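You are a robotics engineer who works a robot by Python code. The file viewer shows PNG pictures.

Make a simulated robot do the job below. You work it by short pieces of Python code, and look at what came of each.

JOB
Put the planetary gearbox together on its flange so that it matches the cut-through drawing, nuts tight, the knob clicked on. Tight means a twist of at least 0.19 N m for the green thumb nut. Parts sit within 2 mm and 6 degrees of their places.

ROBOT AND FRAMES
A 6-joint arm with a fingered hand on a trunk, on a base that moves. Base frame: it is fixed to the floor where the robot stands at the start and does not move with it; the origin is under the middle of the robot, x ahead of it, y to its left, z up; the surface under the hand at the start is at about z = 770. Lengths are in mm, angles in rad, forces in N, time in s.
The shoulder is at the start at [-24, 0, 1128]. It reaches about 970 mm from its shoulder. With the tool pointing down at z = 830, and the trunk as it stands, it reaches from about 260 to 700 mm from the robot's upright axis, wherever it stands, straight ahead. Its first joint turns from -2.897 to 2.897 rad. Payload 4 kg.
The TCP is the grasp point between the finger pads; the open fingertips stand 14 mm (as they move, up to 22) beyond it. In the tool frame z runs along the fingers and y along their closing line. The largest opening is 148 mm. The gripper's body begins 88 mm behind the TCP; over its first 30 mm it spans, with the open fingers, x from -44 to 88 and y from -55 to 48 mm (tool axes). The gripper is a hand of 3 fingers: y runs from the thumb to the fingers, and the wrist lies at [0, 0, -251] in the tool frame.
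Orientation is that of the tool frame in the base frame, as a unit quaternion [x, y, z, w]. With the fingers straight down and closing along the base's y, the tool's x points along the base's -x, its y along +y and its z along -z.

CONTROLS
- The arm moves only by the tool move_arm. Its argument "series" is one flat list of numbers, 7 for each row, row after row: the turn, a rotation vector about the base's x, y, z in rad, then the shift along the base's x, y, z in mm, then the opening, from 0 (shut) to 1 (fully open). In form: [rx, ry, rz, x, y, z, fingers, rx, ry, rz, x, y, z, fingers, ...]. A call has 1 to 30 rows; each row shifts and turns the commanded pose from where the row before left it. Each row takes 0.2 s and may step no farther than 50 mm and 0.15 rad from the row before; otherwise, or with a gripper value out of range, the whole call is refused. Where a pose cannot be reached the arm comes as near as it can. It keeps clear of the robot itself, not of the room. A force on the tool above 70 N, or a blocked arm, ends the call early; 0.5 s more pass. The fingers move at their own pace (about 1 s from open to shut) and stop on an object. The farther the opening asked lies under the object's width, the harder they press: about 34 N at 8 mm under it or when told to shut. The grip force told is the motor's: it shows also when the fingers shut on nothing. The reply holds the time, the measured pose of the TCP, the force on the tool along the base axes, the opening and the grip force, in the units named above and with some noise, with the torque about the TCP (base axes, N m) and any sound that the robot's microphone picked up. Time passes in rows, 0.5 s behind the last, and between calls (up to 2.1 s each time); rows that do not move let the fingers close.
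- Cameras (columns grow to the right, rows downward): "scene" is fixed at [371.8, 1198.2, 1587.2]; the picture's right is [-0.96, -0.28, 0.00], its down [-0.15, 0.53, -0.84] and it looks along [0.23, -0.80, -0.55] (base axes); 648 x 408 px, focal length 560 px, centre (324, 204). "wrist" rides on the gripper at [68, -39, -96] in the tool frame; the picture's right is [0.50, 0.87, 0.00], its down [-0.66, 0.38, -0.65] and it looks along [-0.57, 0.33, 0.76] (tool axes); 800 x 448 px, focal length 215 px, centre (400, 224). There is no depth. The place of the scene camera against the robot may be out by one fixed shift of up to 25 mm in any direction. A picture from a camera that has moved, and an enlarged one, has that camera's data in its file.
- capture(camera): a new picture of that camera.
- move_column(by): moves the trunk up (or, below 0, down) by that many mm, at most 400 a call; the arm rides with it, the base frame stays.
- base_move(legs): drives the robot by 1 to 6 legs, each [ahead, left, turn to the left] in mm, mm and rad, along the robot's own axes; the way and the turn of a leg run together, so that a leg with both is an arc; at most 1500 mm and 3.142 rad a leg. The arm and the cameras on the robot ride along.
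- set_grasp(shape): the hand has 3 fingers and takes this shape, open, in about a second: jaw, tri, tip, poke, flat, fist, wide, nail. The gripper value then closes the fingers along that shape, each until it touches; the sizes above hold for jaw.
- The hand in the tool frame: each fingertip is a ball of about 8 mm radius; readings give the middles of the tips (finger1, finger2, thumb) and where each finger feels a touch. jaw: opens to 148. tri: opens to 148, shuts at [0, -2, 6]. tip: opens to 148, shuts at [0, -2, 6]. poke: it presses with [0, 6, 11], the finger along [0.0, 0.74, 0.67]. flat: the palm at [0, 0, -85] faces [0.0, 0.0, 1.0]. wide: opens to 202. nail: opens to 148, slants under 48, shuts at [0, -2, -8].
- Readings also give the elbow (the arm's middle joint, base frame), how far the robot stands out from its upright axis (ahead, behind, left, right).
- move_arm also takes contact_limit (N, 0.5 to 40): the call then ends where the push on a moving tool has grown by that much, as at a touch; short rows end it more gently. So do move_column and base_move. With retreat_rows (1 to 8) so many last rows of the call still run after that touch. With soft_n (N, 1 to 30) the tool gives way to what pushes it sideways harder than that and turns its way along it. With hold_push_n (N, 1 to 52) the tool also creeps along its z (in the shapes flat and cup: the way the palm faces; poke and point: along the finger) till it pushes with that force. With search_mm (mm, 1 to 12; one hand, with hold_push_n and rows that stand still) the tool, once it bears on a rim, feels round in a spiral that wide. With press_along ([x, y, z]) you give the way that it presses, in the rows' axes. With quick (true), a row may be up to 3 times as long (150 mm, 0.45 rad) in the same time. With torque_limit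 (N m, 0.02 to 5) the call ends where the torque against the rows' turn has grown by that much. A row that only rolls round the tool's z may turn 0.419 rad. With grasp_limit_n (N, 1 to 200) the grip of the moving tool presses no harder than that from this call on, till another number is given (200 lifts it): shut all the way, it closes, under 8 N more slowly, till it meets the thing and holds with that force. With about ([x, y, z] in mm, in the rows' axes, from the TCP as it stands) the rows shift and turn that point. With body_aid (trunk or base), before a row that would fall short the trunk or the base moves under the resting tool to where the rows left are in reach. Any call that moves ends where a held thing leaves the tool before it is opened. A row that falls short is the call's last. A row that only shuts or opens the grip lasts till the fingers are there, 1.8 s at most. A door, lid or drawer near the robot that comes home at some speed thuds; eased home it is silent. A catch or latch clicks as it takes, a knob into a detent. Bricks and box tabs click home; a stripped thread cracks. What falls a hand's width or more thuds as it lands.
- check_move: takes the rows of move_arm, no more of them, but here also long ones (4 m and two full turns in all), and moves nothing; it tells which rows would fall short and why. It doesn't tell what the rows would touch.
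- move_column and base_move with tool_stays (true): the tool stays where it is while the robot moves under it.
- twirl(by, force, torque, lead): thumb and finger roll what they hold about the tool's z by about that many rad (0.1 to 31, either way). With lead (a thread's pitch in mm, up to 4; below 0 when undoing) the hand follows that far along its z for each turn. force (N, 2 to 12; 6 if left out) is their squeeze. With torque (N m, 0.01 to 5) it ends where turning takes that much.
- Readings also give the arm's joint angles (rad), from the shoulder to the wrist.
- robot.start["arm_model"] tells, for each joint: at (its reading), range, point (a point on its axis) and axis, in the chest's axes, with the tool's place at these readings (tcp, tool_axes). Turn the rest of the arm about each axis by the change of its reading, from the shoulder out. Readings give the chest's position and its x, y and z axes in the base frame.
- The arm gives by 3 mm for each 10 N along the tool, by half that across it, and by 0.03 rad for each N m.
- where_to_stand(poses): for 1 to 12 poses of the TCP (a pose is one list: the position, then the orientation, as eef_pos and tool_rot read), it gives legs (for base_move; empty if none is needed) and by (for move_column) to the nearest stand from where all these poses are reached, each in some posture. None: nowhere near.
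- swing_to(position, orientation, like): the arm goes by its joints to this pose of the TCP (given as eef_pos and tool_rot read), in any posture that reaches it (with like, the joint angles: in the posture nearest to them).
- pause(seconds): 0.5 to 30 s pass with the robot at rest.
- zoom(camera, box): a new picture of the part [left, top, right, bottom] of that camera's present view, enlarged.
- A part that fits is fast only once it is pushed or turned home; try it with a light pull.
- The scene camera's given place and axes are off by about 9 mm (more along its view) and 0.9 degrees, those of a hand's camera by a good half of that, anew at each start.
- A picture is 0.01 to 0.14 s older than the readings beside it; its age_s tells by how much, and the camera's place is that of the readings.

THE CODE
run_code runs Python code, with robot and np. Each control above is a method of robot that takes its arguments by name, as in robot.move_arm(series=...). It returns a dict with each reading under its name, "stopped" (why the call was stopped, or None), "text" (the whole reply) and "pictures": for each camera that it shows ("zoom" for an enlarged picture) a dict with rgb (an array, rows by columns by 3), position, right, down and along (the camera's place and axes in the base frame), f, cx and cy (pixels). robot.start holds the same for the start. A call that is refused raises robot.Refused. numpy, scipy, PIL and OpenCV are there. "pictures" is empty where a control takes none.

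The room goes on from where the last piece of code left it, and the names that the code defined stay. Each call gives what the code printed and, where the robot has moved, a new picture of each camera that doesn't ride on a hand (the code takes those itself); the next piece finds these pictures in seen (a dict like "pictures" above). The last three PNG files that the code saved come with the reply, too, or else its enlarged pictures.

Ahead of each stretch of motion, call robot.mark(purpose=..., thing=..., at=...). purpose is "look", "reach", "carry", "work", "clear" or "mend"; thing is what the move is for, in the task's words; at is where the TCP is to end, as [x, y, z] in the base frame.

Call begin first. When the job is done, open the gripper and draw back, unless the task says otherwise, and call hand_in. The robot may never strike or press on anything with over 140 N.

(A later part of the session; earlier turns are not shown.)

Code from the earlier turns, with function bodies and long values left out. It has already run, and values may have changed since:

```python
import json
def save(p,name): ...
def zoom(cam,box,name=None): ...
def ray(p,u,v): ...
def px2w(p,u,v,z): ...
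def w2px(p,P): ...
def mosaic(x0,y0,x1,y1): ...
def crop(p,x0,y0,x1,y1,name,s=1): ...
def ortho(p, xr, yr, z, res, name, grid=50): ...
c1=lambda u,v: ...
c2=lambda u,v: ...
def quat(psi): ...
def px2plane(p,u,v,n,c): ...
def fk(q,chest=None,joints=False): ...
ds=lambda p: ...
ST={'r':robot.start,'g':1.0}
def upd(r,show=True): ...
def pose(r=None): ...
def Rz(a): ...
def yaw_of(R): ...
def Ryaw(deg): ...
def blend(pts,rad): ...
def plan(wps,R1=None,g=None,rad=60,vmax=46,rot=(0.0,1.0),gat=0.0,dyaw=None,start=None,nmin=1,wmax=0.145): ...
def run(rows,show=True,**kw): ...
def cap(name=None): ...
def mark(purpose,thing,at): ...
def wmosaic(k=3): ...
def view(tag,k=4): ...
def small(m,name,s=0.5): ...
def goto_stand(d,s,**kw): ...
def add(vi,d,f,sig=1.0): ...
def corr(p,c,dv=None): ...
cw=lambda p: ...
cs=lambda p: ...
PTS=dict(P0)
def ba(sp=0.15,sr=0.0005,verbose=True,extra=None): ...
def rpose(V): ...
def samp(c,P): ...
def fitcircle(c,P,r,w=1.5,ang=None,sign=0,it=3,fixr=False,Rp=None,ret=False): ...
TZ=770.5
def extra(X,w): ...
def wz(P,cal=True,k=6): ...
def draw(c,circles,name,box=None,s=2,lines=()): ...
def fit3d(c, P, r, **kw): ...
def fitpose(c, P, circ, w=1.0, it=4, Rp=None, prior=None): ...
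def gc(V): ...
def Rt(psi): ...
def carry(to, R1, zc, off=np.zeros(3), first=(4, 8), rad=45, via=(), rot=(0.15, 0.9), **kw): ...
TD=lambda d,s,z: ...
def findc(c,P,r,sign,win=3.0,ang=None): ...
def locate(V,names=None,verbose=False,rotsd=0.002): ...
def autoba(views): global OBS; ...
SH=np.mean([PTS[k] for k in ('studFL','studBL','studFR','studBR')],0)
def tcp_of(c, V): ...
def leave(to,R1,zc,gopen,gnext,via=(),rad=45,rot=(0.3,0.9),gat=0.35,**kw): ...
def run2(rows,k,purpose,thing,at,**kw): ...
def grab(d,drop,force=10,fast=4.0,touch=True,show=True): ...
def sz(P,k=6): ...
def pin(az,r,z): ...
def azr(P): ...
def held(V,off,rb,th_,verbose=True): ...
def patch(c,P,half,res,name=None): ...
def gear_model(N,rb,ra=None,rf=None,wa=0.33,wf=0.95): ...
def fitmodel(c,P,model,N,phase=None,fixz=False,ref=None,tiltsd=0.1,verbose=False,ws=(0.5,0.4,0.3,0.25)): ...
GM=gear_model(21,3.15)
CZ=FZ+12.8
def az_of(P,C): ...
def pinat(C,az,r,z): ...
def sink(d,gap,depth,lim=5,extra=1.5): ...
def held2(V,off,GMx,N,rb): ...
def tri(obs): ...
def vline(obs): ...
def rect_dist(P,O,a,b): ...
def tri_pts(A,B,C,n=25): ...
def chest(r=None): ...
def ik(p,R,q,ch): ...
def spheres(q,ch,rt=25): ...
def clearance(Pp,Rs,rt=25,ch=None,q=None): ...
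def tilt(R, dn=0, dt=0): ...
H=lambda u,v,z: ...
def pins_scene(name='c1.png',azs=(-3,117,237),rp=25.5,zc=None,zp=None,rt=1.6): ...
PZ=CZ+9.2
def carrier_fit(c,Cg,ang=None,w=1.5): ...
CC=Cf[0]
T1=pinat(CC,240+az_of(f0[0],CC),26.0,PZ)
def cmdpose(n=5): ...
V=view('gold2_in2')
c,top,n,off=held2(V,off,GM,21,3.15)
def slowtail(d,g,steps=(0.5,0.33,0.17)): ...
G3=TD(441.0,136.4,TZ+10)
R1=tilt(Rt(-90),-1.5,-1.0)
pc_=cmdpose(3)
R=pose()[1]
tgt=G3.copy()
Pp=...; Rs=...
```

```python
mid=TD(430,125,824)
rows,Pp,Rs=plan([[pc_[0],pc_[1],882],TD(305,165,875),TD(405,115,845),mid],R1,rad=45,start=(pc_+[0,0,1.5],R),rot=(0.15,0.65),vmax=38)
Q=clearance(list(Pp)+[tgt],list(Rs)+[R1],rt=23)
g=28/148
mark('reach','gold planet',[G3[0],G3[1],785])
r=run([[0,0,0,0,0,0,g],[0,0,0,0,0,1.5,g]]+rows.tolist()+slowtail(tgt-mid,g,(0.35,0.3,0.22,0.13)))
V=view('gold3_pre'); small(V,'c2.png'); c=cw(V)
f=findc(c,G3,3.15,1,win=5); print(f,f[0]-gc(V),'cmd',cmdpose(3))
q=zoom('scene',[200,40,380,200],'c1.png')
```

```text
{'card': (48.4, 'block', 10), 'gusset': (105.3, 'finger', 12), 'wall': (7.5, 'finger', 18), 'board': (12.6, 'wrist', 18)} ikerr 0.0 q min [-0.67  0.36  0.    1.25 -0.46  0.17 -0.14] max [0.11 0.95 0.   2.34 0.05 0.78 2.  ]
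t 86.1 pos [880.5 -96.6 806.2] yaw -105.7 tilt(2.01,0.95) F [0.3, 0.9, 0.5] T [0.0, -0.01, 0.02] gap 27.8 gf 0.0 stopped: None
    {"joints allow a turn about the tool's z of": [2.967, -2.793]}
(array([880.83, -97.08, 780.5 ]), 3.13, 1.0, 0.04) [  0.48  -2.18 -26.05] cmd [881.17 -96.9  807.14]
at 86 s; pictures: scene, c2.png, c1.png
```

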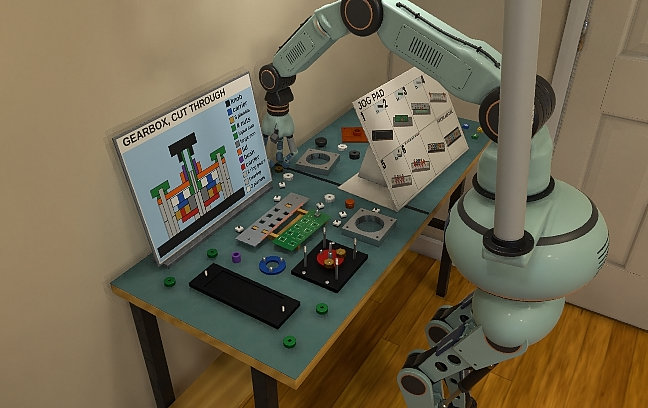

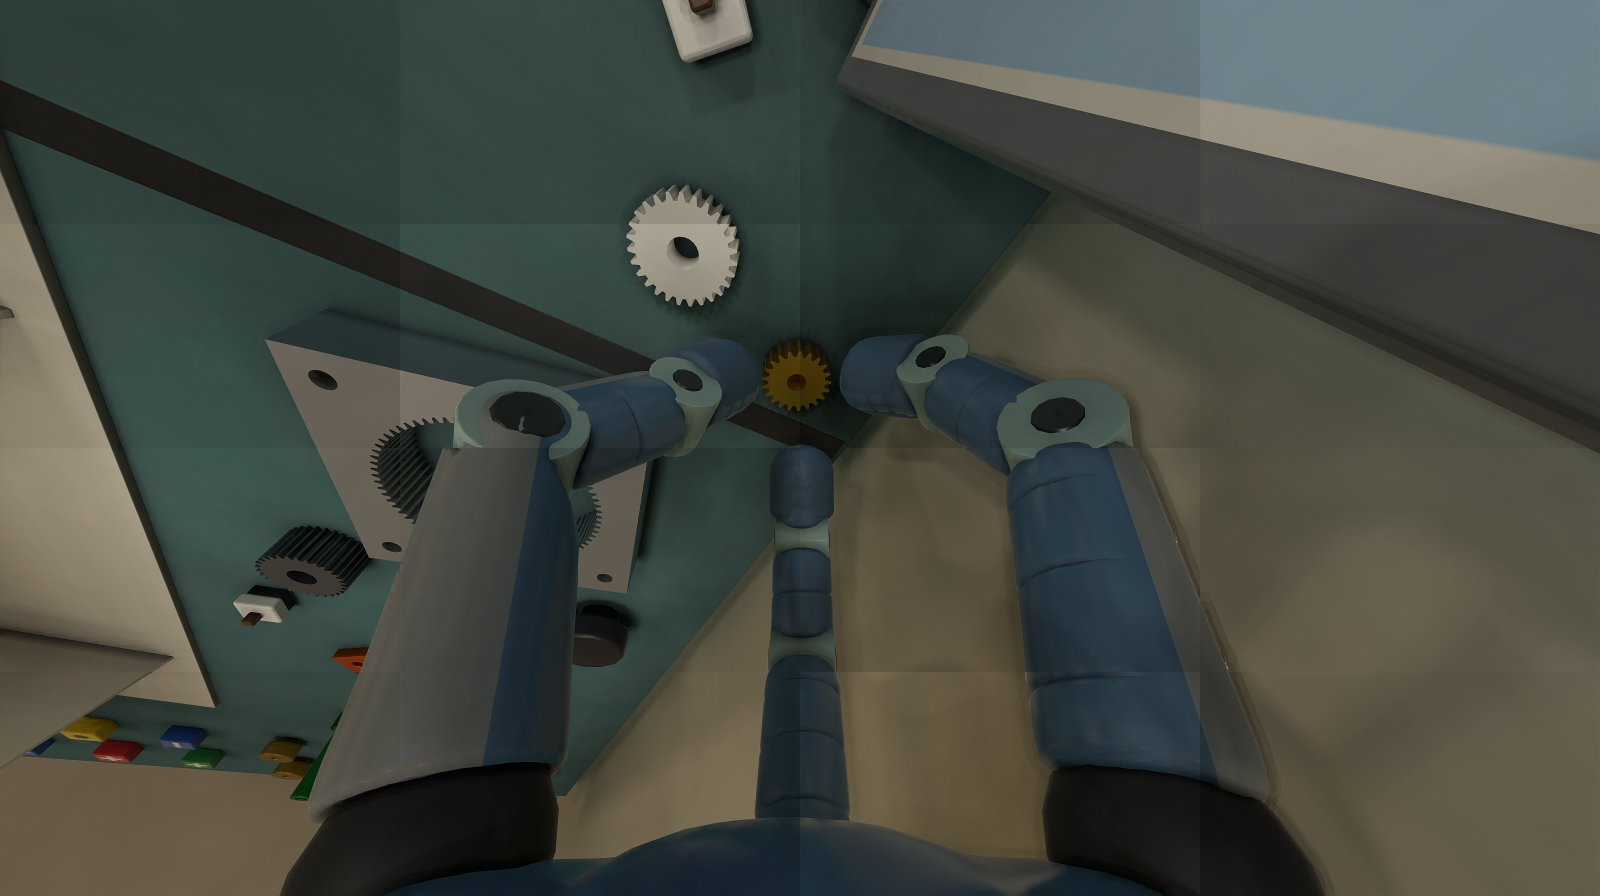

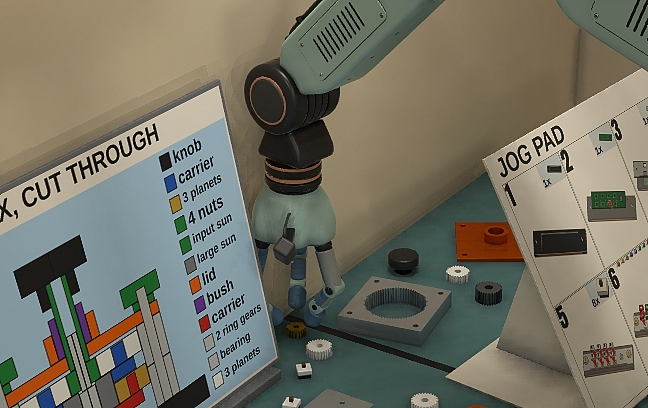

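```python
H=lambda u,v,z:px2w(c,2*u,2*v,z)
print('white2',ds(H(683,251,TZ+10)),'switch corners',[ds(H(*uv,TZ+11)) for uv in ((685,62),(752,42))],'board corner',ds(H(853,57,TZ+9)),ds(H(838,85,TZ+4)))
r=grab([0.2,-1.6],rpose(V)[0][2]-(TZ+15))
V=view('gold3_grip'); crop(V,1200,500,2000,1150,'c2.png',1.3); c=cw(V); p,R=rpose(V); print(p)
f=findc(c,G3,3.15,1,win=3); m=fitmodel(c,f[0],GM,21); off=R.T@(m[0]-p); nloc=R.T@np.array([0,0,1.]); print(m,off)
q,Cq,out=pins_scene(azs=(-5,))
```

```text
white2 (394.9, 157.7) switch corners [(383.2, 193.2), (393.9, 202.6)] board corner (413.1, 210.8) (413.2, 205.8)
t 88.3 pos [ 881.4 -100.5  784.9] yaw -105.7 tilt(1.99,0.79) F [0.4, 0.3, -0.2] T [-0.05, -0.02, 0.0] gap 27.7 gf 0.1 stopped: stopped in row 8: the force on the tool changed by as much as was asked; the commanded pose now lies on the row's line, as far along as the tool got
    {'touch': [None, None, [-5.0, -22.8, 14.5]], "joints allow a turn about the tool's z of": [3.142, -2.793], 'stopped in row 8': "the force on the tool changed by as much as was asked; the commanded pose now lies on the row's line, as far along as the tool got"}
t 89.4 pos [ 881.4 -100.5  784.8] yaw -105.7 tilt(1.99,0.79) F [-0.6, 1.1, 0.8] T [0.02, -0.06, -0.03] gap 17.3 gf 10.5 stopped: None
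    {'mean force': [-0.71, 0.27, 0.57], 'touch': [[8.6, 6.2, 4.6], [-8.2, 4.1, 4.7], [-0.4, -10.1, 5.6]], "joints allow a turn about the tool's z of": [3.142, -2.793]}
[[8.6, 6.2, 4.6], [-8.2, 4.1, 4.7], [-0.4, -10.1, 5.6]] [[12.7, 8.7, 5.0], [-12.7, 6.6, 5.3], [0.0, -16.1, 7.1]]
[ 882.23 -100.18  786.02]
(array([882.13, -98.7 , 780.83]), array([-1.92,  0.38]), np.float64(8.142235936669886), 117, 0.029) [ 1.29 -0.67  5.21]
pin (array([649.58, 258.41, 804.49]), 1.98, 0.67, 0.037) -6.14 25.75
carrier (array([625.59, 267.76, 795.29]), 30.0, 0.84) [ -0.29   0.39 -41.2 ]
at 89 s; pictures: scene, c2.png, c1.png
```

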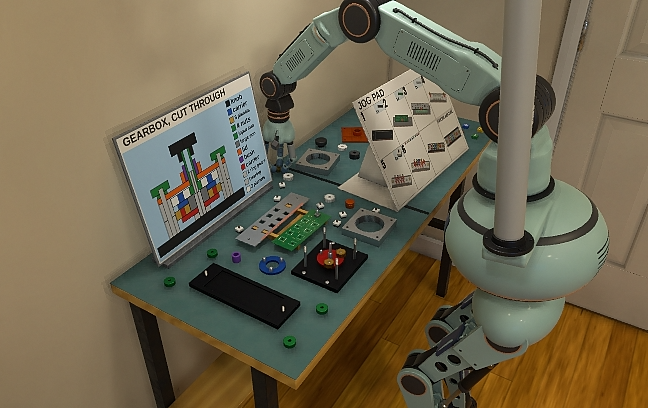

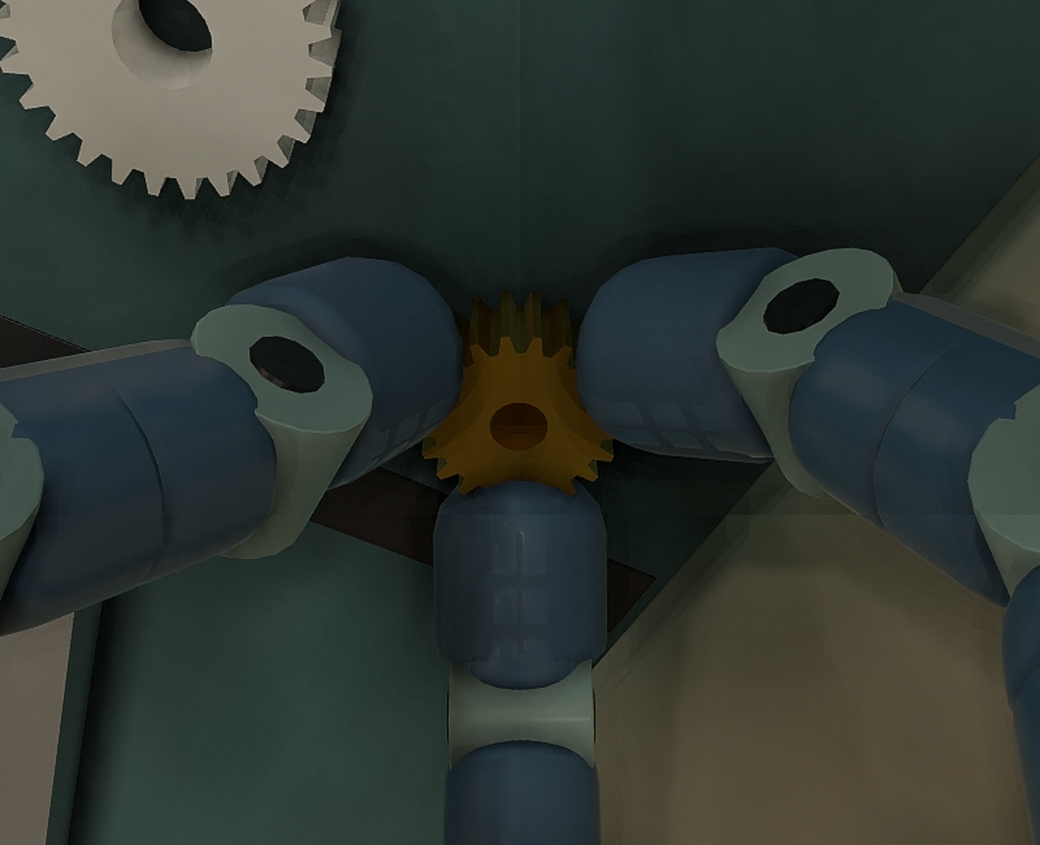

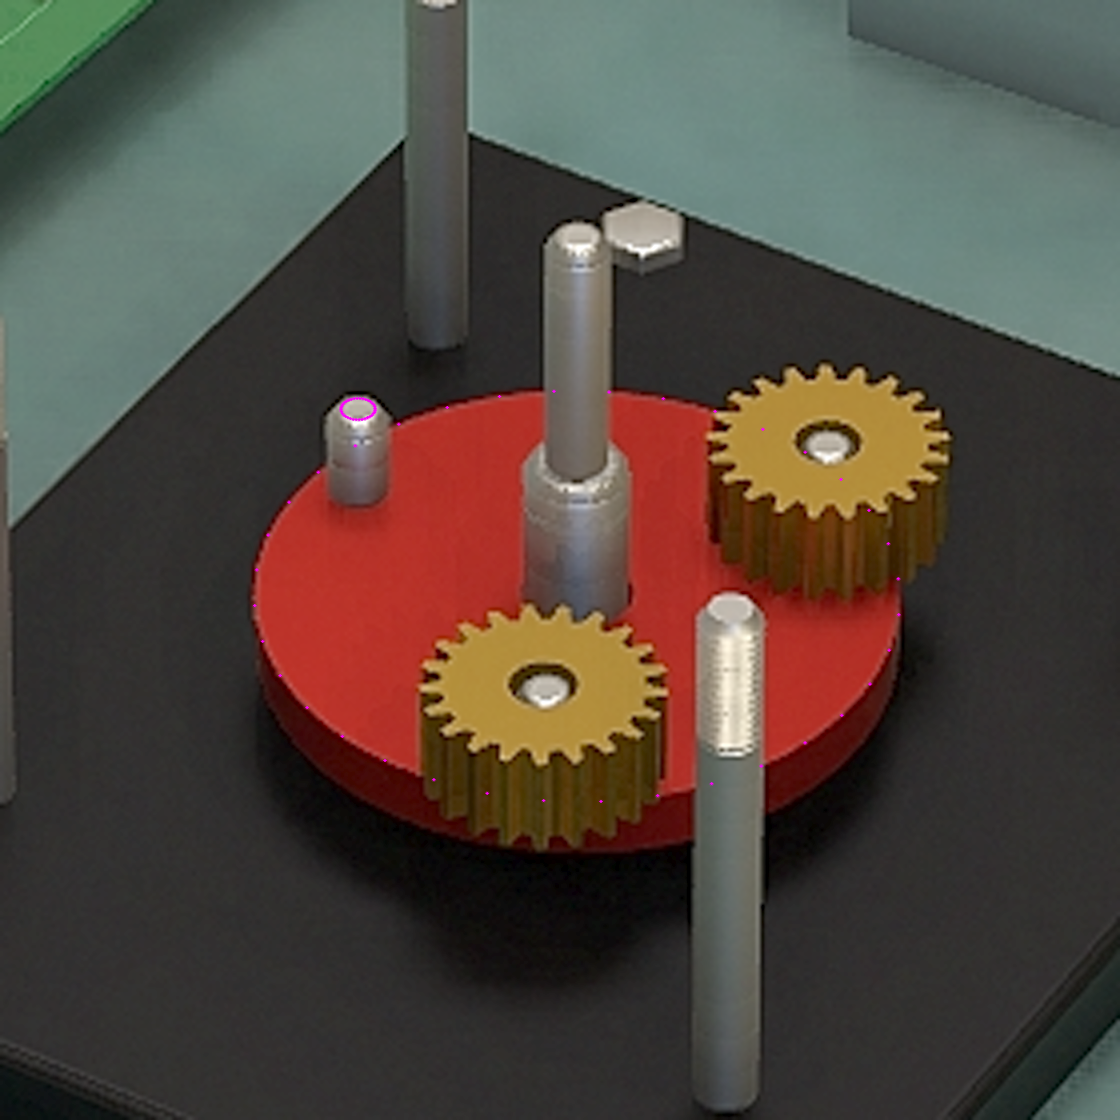

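```python
CC=Cq.copy(); T1=pinat(CC,-5.7,25.9,PZ); R1=Rt(-156)
def cmd_for(T,R1,off): return np.array(T,float)-R1@((off-np.array([0.8,0.6,0]))*[1,1,0])-np.array([0.4,0.9,0])
tgt=cmd_for(T1,R1,off); tgt[2]=PZ+3+10+off[2]
pc_=cmdpose(3); R=pose()[1]; s0=pc_+[0,0,14]
rows,Pp,Rs=plan([TD(425,122,830),TD(330,150,870),[tgt[0],tgt[1],878],tgt+[0,0,9]],R1,rad=35,start=(s0,R),rot=(0.3,0.8),vmax=40); clearance(Pp,Rs,rt=17)
mark('carry','gold planet',[tgt[0],tgt[1],811])
r=run([[0,0,0,0,0,5,0],[0,0,0,0,0,9,0]]+rows.tolist()+slowtail([0,0,-9],0)); print(r.get('touch'))
V=view('gold3_over'); c,top,n,off=held2(V,off,GM,21,3.15); print('bottom',top-10*n,T1-(top-10*n),'cmd',tgt)
Cf=carrier_fit(c,CC)
draw(c,[(pinat(CC,a-5.7,25.5,PZ),1.8) for a in (0,120,240)]+[(SH,2),(CC,30),(pinat(CC,-5.7,25.5,CZ),3)],'c2.png',box=(1200,550,1900,1100),s=2)
```

```text
{'card': (58.8, 'block', 7), 'gusset': (107.2, 'finger', 5), 'wall': (6.8, 'finger', 0), 'board': (9.0, 'finger', 3)} ikerr 0.0 q min [-0.64  0.42  0.    1.25 -0.26  0.3  -0.13] max [0.1  0.97 0.   2.21 0.06 0.77 2.04]
t 94.5 pos [649.2 256.7 821.8] yaw -170.9 tilt(-0.15,0.45) F [0.0, -0.3, -0.1] T [0.02, 0.0, -0.03] gap 17.5 gf 10.3 stopped: None
    {'touch': [[10.2, 5.5, 4.8], [-8.9, 3.8, 6.0], [0.8, -10.6, 5.5]], "joints allow a turn about the tool's z of": [0.873, -5.061]}
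[[10.2, 5.5, 4.8], [-8.9, 3.8, 6.0], [0.8, -10.6, 5.5]]
marks 9 tcp [650.06 256.7  822.23] top [651.42 257.37 817.23] tilt [ 0.25 -0.68] fit (112, 0.026) off [ 1.45 -0.42  5.  ]
bottom [651.37 257.49 807.23] [-1.58  1.05 -2.75] cmd [649.1  256.31 822.69]
carrier (array([625.91, 267.35, 795.45]), array([-0.03,  1.17]), 0.57)
at 95 s; pictures: scene, c2.png
```

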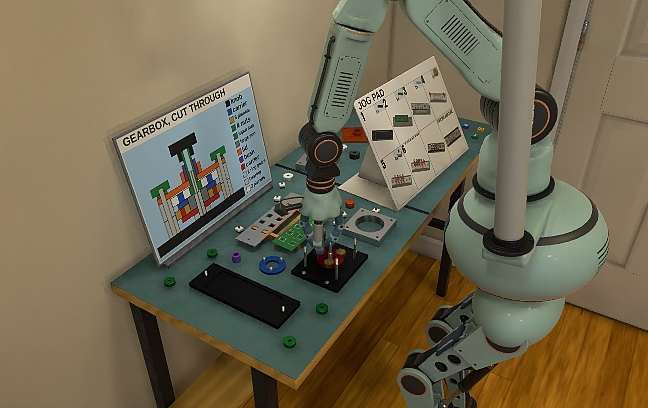

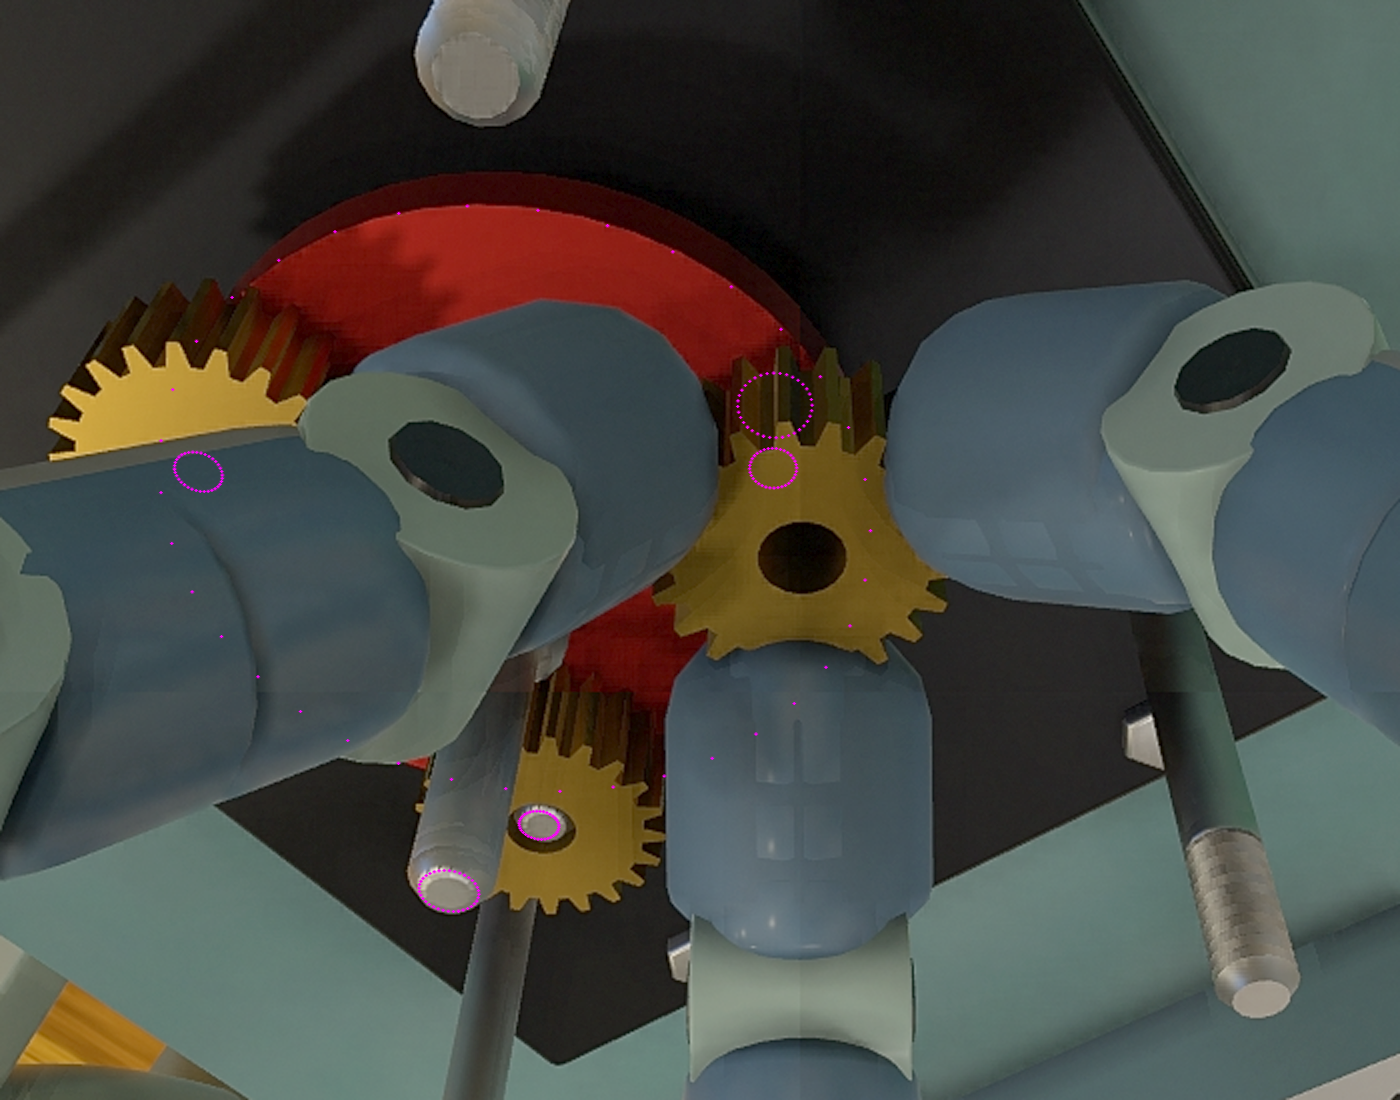

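```python
r=run([[0,0,0,-0.9,0.6,-1.0,0],[0,0,0,0,0,-1.2,0]],contact_limit=2)
V=view('gold3_in'); c,top,n,off=held2(V,off,GM,21,3.15); print('bottom',top-10*n,T1-(top-10*n)); crop(V,1300,600,1900,1000,'c2.png')
```

```text
t 95.4 pos [649.1 257.  820. ] yaw -170.9 tilt(-0.15,0.45) F [1.0, 0.2, -0.9] T [-0.02, 0.01, -0.04] gap 17.1 gf 9.7 stopped: None
    {'touch': [[10.4, 4.6, 4.8], [-7.7, 5.1, 5.6], [-0.7, -9.8, 4.4]], "joints allow a turn about the tool's z of": [0.873, -5.061]}
marks 11 tcp [648.95 257.36 819.82] top [650.85 258.22 814.71] tilt [ 1.49 -0.97] fit (114, 0.028) off [ 2.01 -0.53  5.12]
bottom [650.59 258.39 804.71] [-0.79  0.15 -0.22]
at 95 s; pictures: scene, c2.png
```

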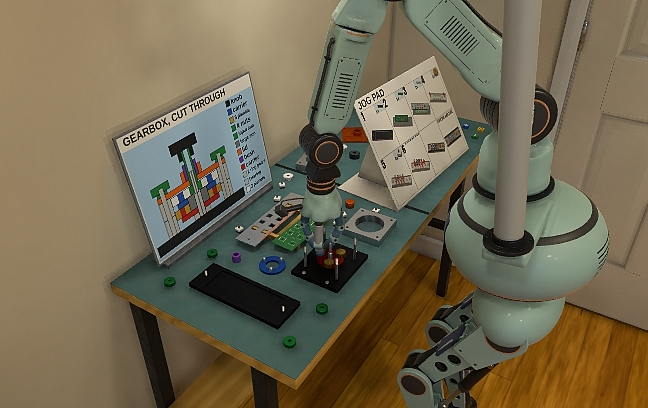

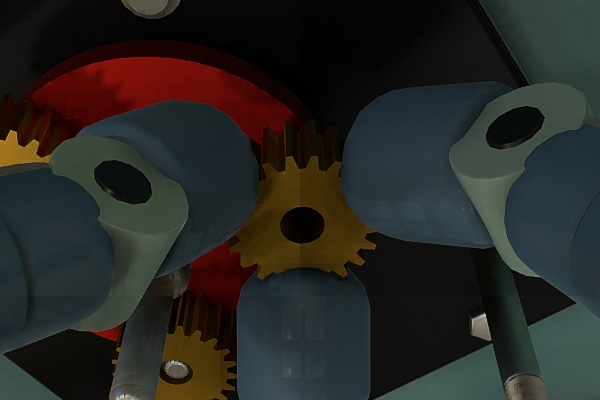

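```python
r=run([[0,0,0,-0.65,0.1,-0.2,0],[0,0,0,0,0,-1,0],[0,0,0,0,0,-1.5,0]]+[[0,0,0,0,0,-2,0]]*3,contact_limit=2.5)
V=view('gold3_in2'); c,top,n,off=held2(V,off,GM,21,3.15); print('bottom',top-10*n,T1-(top-10*n),'cmd',cmdpose(3)); crop(V,1300,600,1900,1000,'c2.png',1.5)
```

```text
t 97.1 pos [649.6 256.1 810.1] yaw -170.9 tilt(-0.15,0.45) F [-0.4, -0.2, -0.9] T [0.01, -0.02, 0.01] gap 16.9 gf 10.1 stopped: None
    {'touch': [[8.8, 4.6, 4.7], [-7.4, 3.9, 5.9], [0.8, -9.3, 5.2]], "joints allow a turn about the tool's z of": [0.873, -5.061]}
marks 10 tcp [648.46 257.14 810.74] top [650.22 257.85 805.59] tilt [ 1.42 -0.96] fit (112, 0.025) off [ 1.86 -0.4   5.14]
bottom [649.97 258.02 795.6 ] [-0.18  0.52  8.89] cmd [647.54 256.75 811.01]
at 97 s; pictures: scene, c2.png
```

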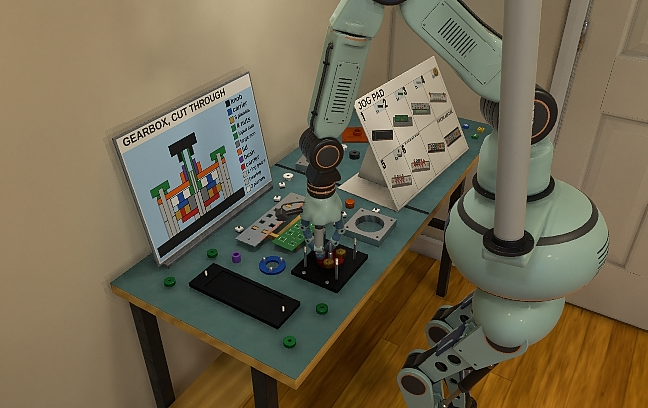

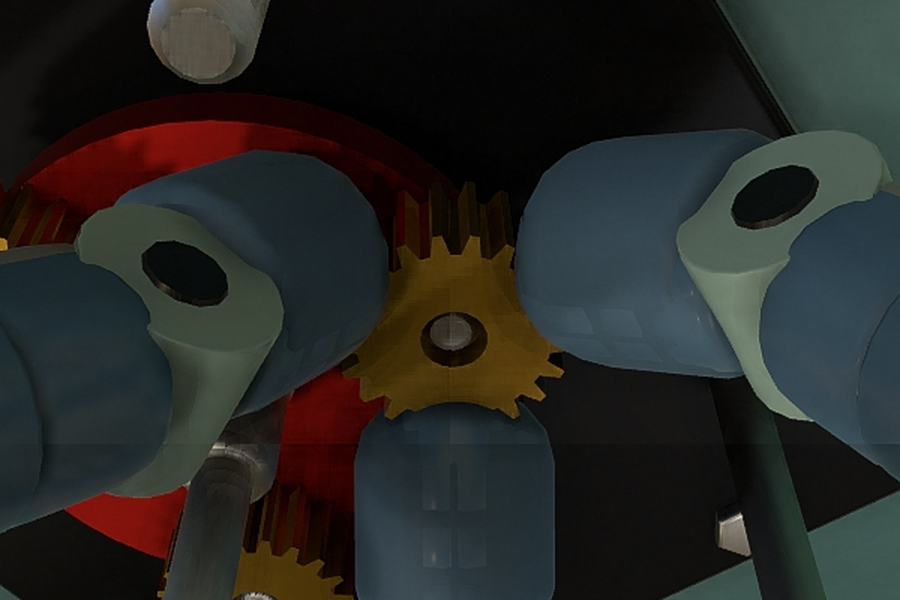

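```python
def goreach(wps,R1,gopen,gnext,gat=0.3,rot=(0.15,0.7),rad=45,vmax=40,tail=8,rt=25,dry=False,release=True,lift=1.5,dyaw=None):
    pc_=cmdpose(3); R=pose()[1]; g0=ST['g']; ST['g']=gopen/148
    wps=[np.array(w,float) for w in wps]; wps[0]=np.array([pc_[0],pc_[1],wps[0][0]]) if len(wps[0])==1 else wps[0]
    tgt=wps[-1].copy(); wps[-1]=tgt+[0,0,tail]
    rows,Pp,Rs=plan(wps,R1,g=gnext/148,gat=gat,rad=rad,start=(pc_+[0,0,lift],R),rot=rot,vmax=vmax,dyaw=dyaw)
    clearance(list(Pp)+[tgt],list(Rs)+[R1],rt=rt)
    al=[[0,0,0,0,0,0,gopen/148],[0,0,0,0,0,lift,gopen/148]]+rows.tolist()+slowtail([0,0,-tail],gnext/148,(0.65,0.35))
    if dry: ST['g']=g0; print(len(al),[ds(x)+(round(x[2]),) for x in Pp]); return al
    return run(al)
SN=TD(296,-48,TZ+16)
al=goreach([[880],TD(310,200,880),TD(318,30,862),[SN[0],SN[1],850],[SN[0],SN[1],808]],Rt(-130),27,42,rt=29,dry=True)
```

```text
{'card': (54.2, 'wrist', 19), 'gusset': (38.4, 'finger', 15), 'wall': (107.1, 'finger', 13), 'board': (68.6, 'finger', 10)} ikerr 0.0 q min [-0.63  0.42  0.    1.67 -0.28  0.25  0.18] max [0.44 0.79 0.   2.21 0.1  0.64 2.05]
22 [(122.7, 417.1, 813), (122.7, 417.1, 825), (123.9, 415.6, 852), (141.0, 395.9, 878), (166.5, 366.3, 880), (192.0, 336.7, 880), (217.6, 307.0, 880), (243.2, 277.4, 880), (268.8, 247.7, 880), (293.1, 217.1, 880), (308.4, 181.2, 878), (312.7, 142.5, 874), (314.5, 103.6, 870), (316.2, 64.7, 866), (314.1, 25.9, 861), (306.2, -12.0, 855), (298.1, -40.5, 842), (296.0, -47.8, 823), (296.0, -48.0, 816)]
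at 97 s; pictures: scene
```

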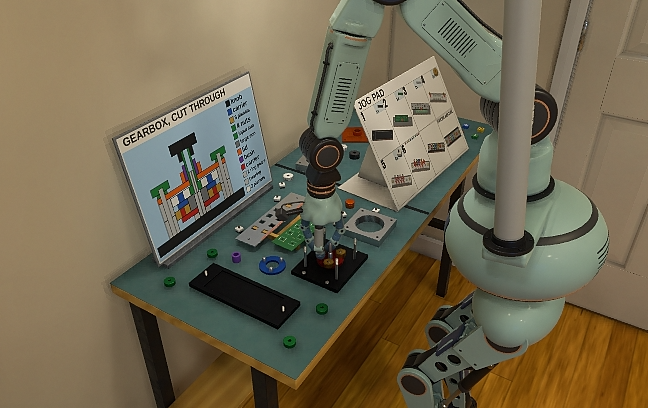

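```python
mark('reach','large sun',[SN[0],SN[1],790])
r=run(al)
V=view('sun_pre'); small(V,'c2.png'); c=cw(V)
f=findc(c,SN,5.15,1,win=5); print(f,f[0]-gc(V))
SM=gear_model(30,5.15); print(fitmodel(c,f[0],SM,30,verbose=True))
q=sz(SH-[0,0,30]); draw(q,[(SH,2)],'c1.png',box=(180,80,460,360),s=3)
```

```text
t 102.5 pos [ 693.7 -238.   808.6] yaw -145.3 tilt(0.21,-0.29) F [0.2, 0.1, 0.0] T [-0.06, -0.02, 0.0] gap 42.3 gf 0.0 stopped: None
    {"joints allow a turn about the tool's z of": [2.793, -3.142]}
(array([ 691.96, -238.13,  786.5 ]), 5.31, 1.0, 0.04) [ -3.2   -0.34 -24.64]
n 276 by type [-0.132, 0.032, 0.03, 0.013, 0.032, 0.03, 0.027, -0.031] -0.069
(array([ 692.56, -236.95,  788.59]), array([-0.02, -0.01]), np.float64(3.6593689807901937), 276, 0.033)
at 103 s; pictures: scene, c2.png, c1.png
```

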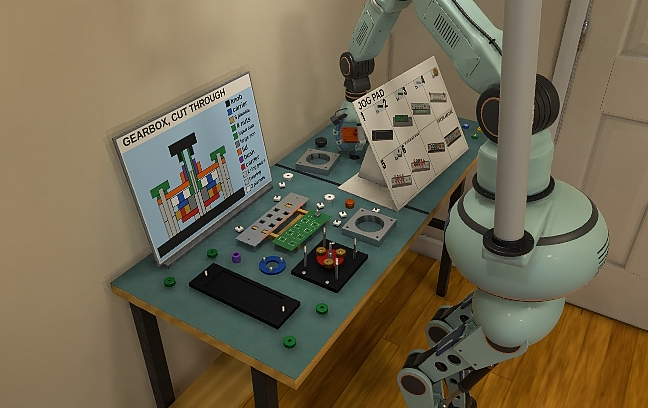

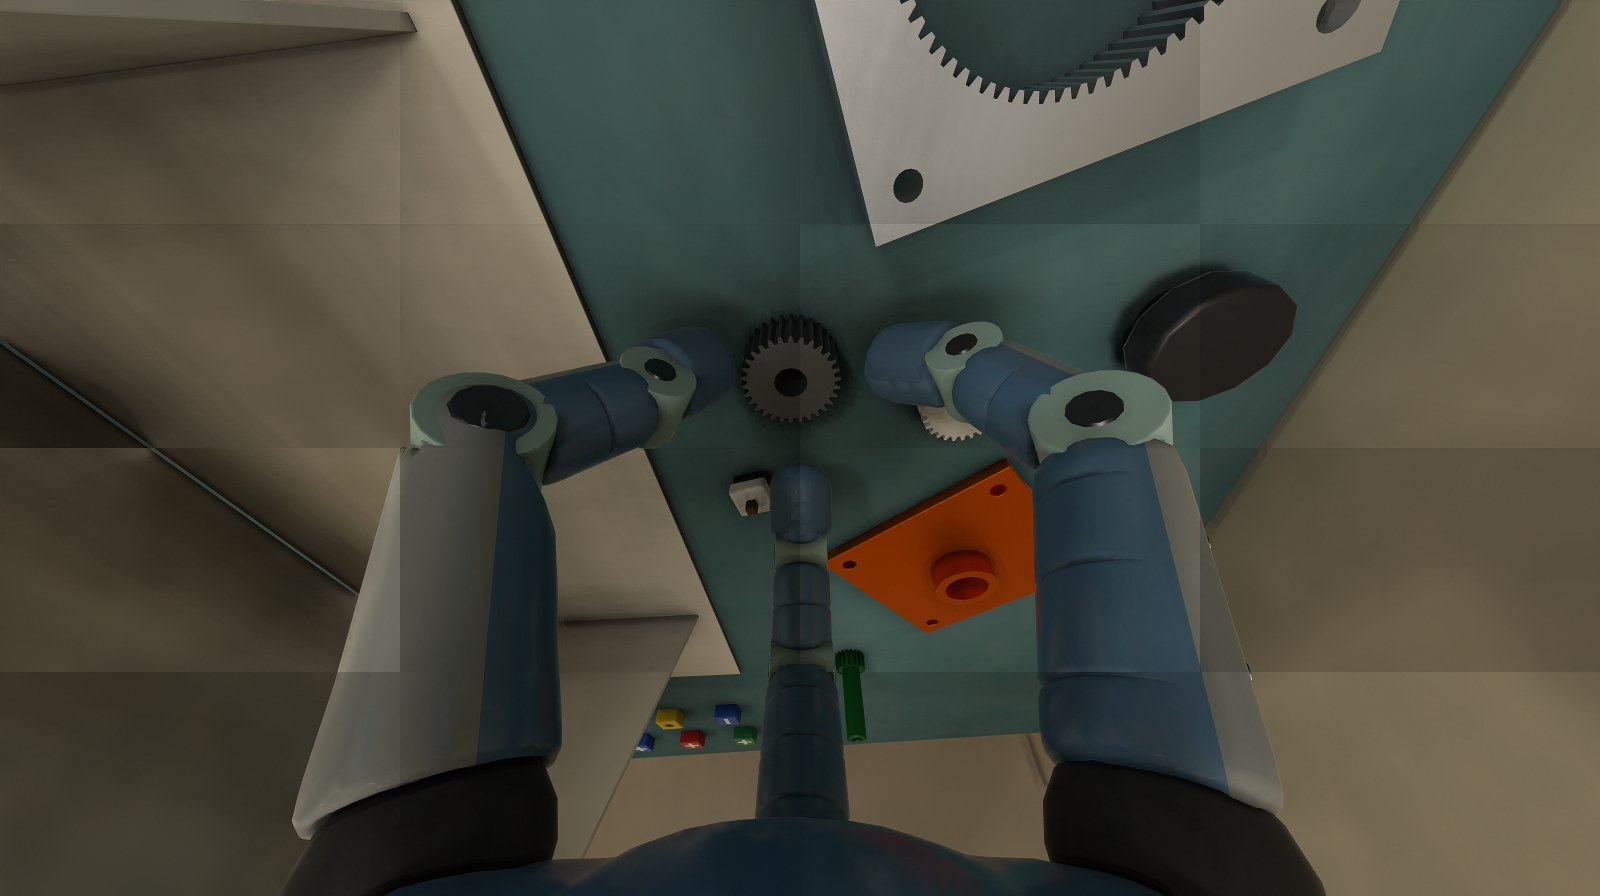

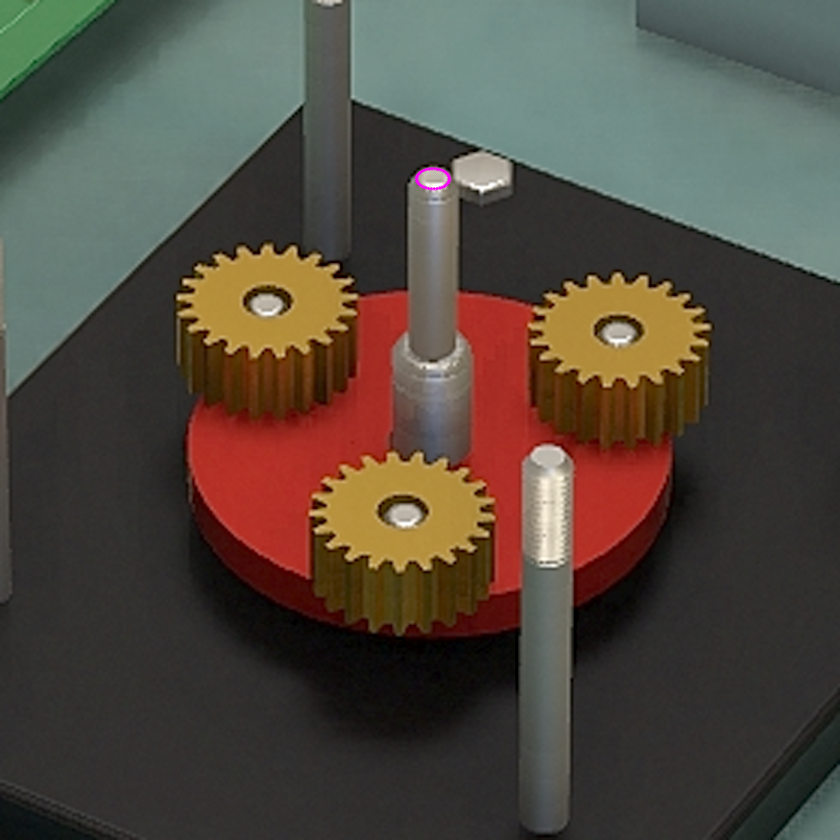

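```python
SM=gear_model(30,5.22); m=fitmodel(c,f[0],SM,30); d=m[0]-gc(V); print(d)
dzv=m[0][2]-(TZ+16); H=lambda u,v,h:px2w(c,2*u,2*v,TZ+h+dzv)
for k,uv,h in (('r2b',(908,185),20.5),('insun',(856.5,738.5),50),('insun_foot',(851,663),10),('lid',(966.5,587),18),('lidb',(998,490),6),('lidc',(849.5,565),6),('lidd',(932,622),6),('knob',(1224,351),22),('switchR',(751,508),18)): print(k,ds(H(*uv,h)),ds(PTS[k]) if k in PTS else '')
g=ST['g']; drop=-d[2]-2
r=run([[0,0,0,d[0]*0.55,d[1]*0.55,-3,g],[0,0,0,d[0]*0.35,d[1]*0.35,-4,g]]+[[0,0,0,0,0,-(drop-7)/3,g]]*3,contact_limit=2.5)
r=run([[0,0,0,0,0,0,0]],grasp_limit_n=14); print(r.get('touch'),r['fingertips'])
V=view('sun_grip'); crop(V,1200,500,2000,1150,'c2.png',1.3); c=cw(V); p,R=rpose(V); print(p)
f=findc(c,m[0],5.22,1,win=3); m=fitmodel(c,f[0],SM,30); off=R.T@(m[0]-p); print(m,off)
```

```text
[ -2.63   0.77 -22.67]
r2b (331.8, 0.9) (333.0, 1.1)
insun (289.4, -277.5) (288.3, -275.1)
insun_foot (291.0, -268.5) 
lid (356.4, -175.8) (357.6, -177.4)
lidb (369.6, -122.2) (371.9, -124.5)
lidc (301.8, -164.4) (301.0, -163.2)
lidd (343.5, -231.8) (342.4, -230.9)
knob (419.2, -56.8) (438.2, -81.6)
switchR (268.5, -100.3) (266.4, -97.0)
t 104.0 pos [ 691.3 -237.3  788.1] yaw -145.3 tilt(0.21,-0.29) F [0.6, -0.5, 0.3] T [0.0, 0.01, 0.01] gap 42.3 gf 0.0 stopped: None
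    {"joints allow a turn about the tool's z of": [2.793, -3.142]}
t 105.4 pos [ 691.1 -237.3  787.9] yaw -145.3 tilt(0.21,-0.29) F [-0.3, -1.4, -0.2] T [0.01, 0.0, 0.0] gap 25.2 gf 14.4 stopped: None
    {'mean force': [-0.17, 0.33, 0.29], 'touch': [[11.8, 7.6, 5.3], [-12.4, 7.6, 5.5], [0.1, -13.3, 5.3]], "joints allow a turn about the tool's z of": [2.793, -3.142]}
[[11.8, 7.6, 5.3], [-12.4, 7.6, 5.5], [0.1, -13.3, 5.3]] [[16.7, 10.2, 5.1], [-18.0, 10.2, 4.8], [0.6, -18.3, 5.3]]
[ 691.27 -237.53  789.09]
(array([ 692.08, -237.81,  787.74]), array([-0.58, -0.11]), np.float64(3.372016954714021), 193, 0.029) [0.52 0.68 1.35]
at 105 s; pictures: scene, c2.png
```

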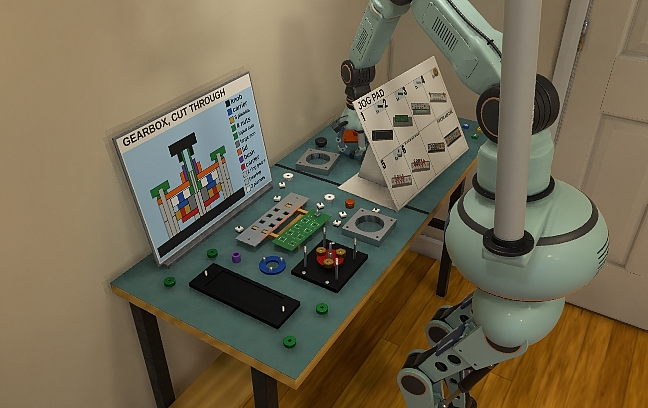

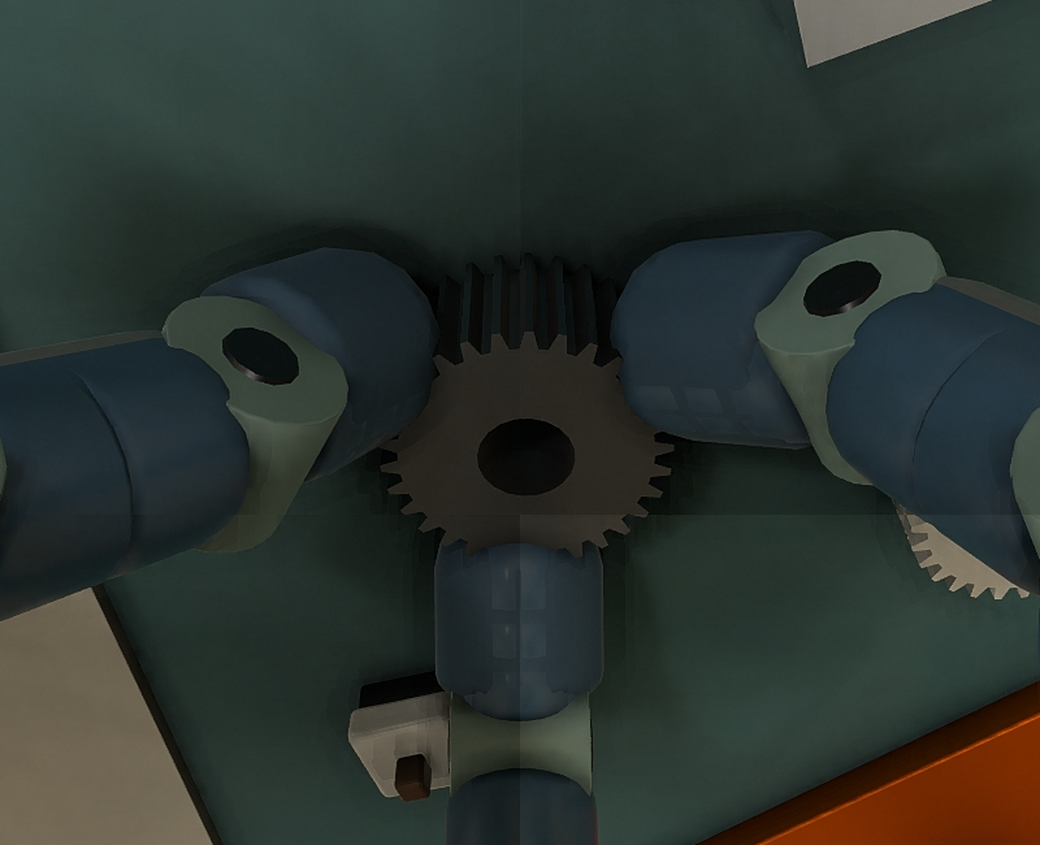

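```python
def gocarry(wps,R1,first=(5,9),rot=(0.25,0.85),rad=35,vmax=40,tail=9,rt=20,dry=False,dyaw=None,**kw):
    pc_=cmdpose(3); R=pose()[1]; g=ST['g']
    wps=[np.array(w,float) for w in wps]; wps[0]=np.array([pc_[0],pc_[1],wps[0][0]]) if len(wps[0])==1 else wps[0]
    tgt=wps[-1].copy(); wps[-1]=tgt+[0,0,tail]
    rows,Pp,Rs=plan(wps,R1,rad=rad,start=(pc_+[0,0,sum(first)],R),rot=rot,vmax=vmax,dyaw=dyaw)
    clearance(list(Pp)+[tgt],list(Rs)+[R1],rt=rt)
    al=[[0,0,0,0,0,x,g] for x in first]+rows.tolist()+slowtail([0,0,-tail],g)
    if dry: print(len(al),[ds(x)+(round(x[2]),) for x in Pp]); return al
    return run(al,**kw)
R1=Rt(-95); tgt=cmd_for(SH,R1,off); tgt[2]=SH[2]+3.5+16+off[2]
mark('carry','large sun',[tgt[0],tgt[1],813])
r=gocarry([[850],TD(318,30,865),TD(310,200,882),[tgt[0],tgt[1],884],tgt],R1,rot=(0.35,0.85),tail=6); print(r.get('touch'))
V=view('sun_over'); c,top,n,off=held2(V,off,SM,30,5.22); print('bottom',top-16*n,SH-(top-16*n),'cmd',tgt); small(V,'c2.png')
```

```text
{'card': (49.1, 'wrist', 0), 'gusset': (37.0, 'finger', 3), 'wall': (107.1, 'finger', 5), 'board': (72.2, 'finger', 8)} ikerr 0.0 q min [-0.69  0.39  0.    1.68 -0.26  0.32  0.18] max [0.44 0.79 0.   2.27 0.1  0.63 1.03]
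t 110.5 pos [625.7 267.  857.1] yaw -110.1 tilt(-0.07,0.09) F [0.7, -1.0, -0.8] T [0.0, -0.01, -0.01] gap 25.0 gf 13.8 stopped: None
    {'touch': [[12.7, 7.5, 5.6], [-12.5, 7.5, 5.4], [0.0, -12.4, 4.5]], "joints allow a turn about the tool's z of": [1.92, -4.014]}
[[12.7, 7.5, 5.6], [-12.5, 7.5, 5.4], [0.0, -12.4, 4.5]]
marks 12 tcp [626.17 266.8  857.59] top [627.08 267.46 856.15] tilt [-0.02 -0.13] fit (200, 0.03) off [0.93 0.64 1.44]
bottom [627.09 267.5  840.15] [-1.21 -0.13 -3.66] cmd [625.5  266.76 857.33]
at 110 s; pictures: scene, c2.png
```

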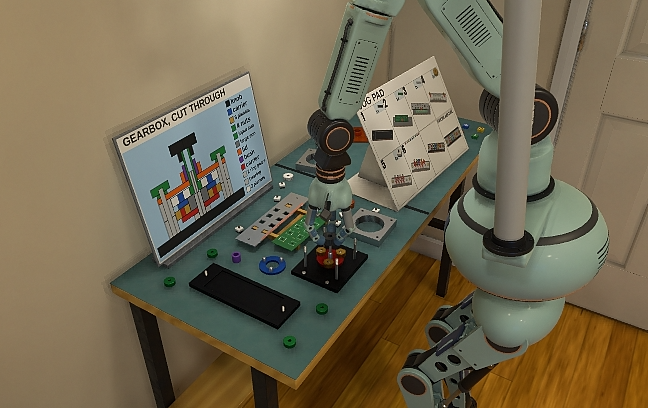

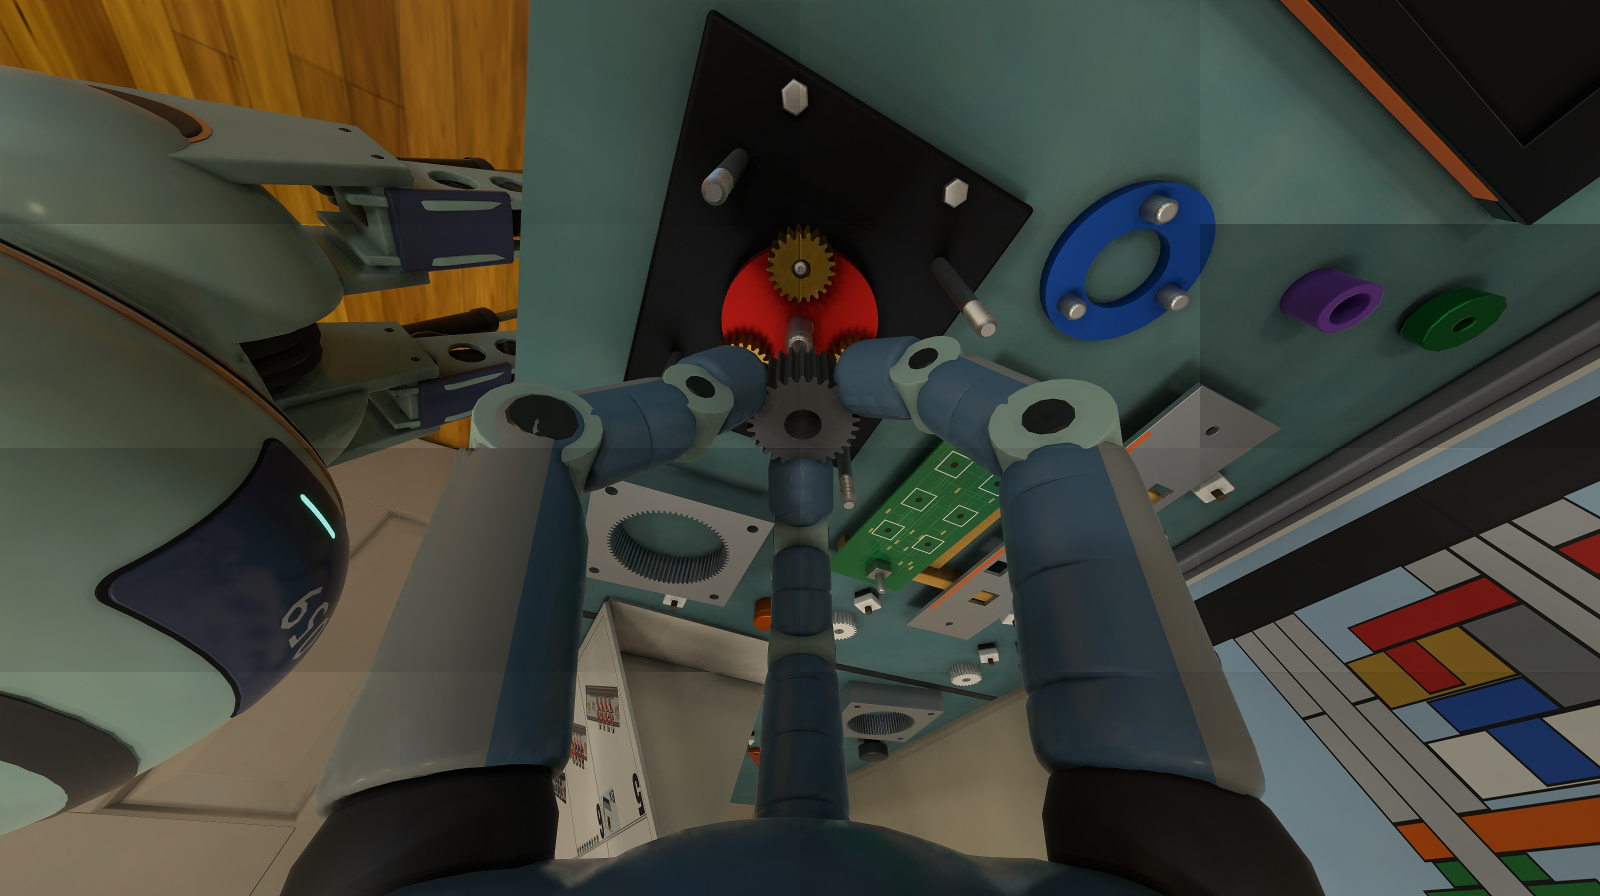

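```python
r=run([[0,0,0,-1.0,-0.1,-1.5,0],[0,0,0,0,0,-3,0]]+[[0,0,0,0,0,-4.7,0]]*5+[[0,0,0,0,0,-2.5,0]]*2+[[0,0,0,0,0,-3,0]]*4,contact_limit=4)
V=view('sun_down'); c,top,n,off=held2(V,off,SM,30,5.22); print('bottom',top-16*n,SH-(top-16*n),'cmd',cmdpose(3)); crop(V,1200,400,2000,1150,'c2.png',1.3)
q=sz(SH-[0,0,30]); draw(q,[(SH,2)],'c1.png',box=(180,80,460,360),s=3)
```

```text
t 113.4 pos [623.3 267.4 813.3] yaw -110.1 tilt(-0.07,0.09) F [-1.0, -0.7, -1.5] T [-0.01, 0.02, 0.02] gap 24.9 gf 13.8 stopped: None
    {'touch': [[13.2, 6.8, 4.6], [-12.6, 6.3, 5.8], [0.1, -13.4, 4.9]], "joints allow a turn about the tool's z of": [1.92, -4.189]}
marks 8 tcp [625.29 266.68 813.28] top [626.09 267.35 811.9 ] tilt [-0.11 -0.18] fit (186, 0.031) off [0.91 0.52 1.39]
bottom [626.12 267.41 795.9 ] [-0.24 -0.04 40.59] cmd [624.78 266.55 812.3 ]
at 113 s; pictures: scene, c2.png, c1.png
```

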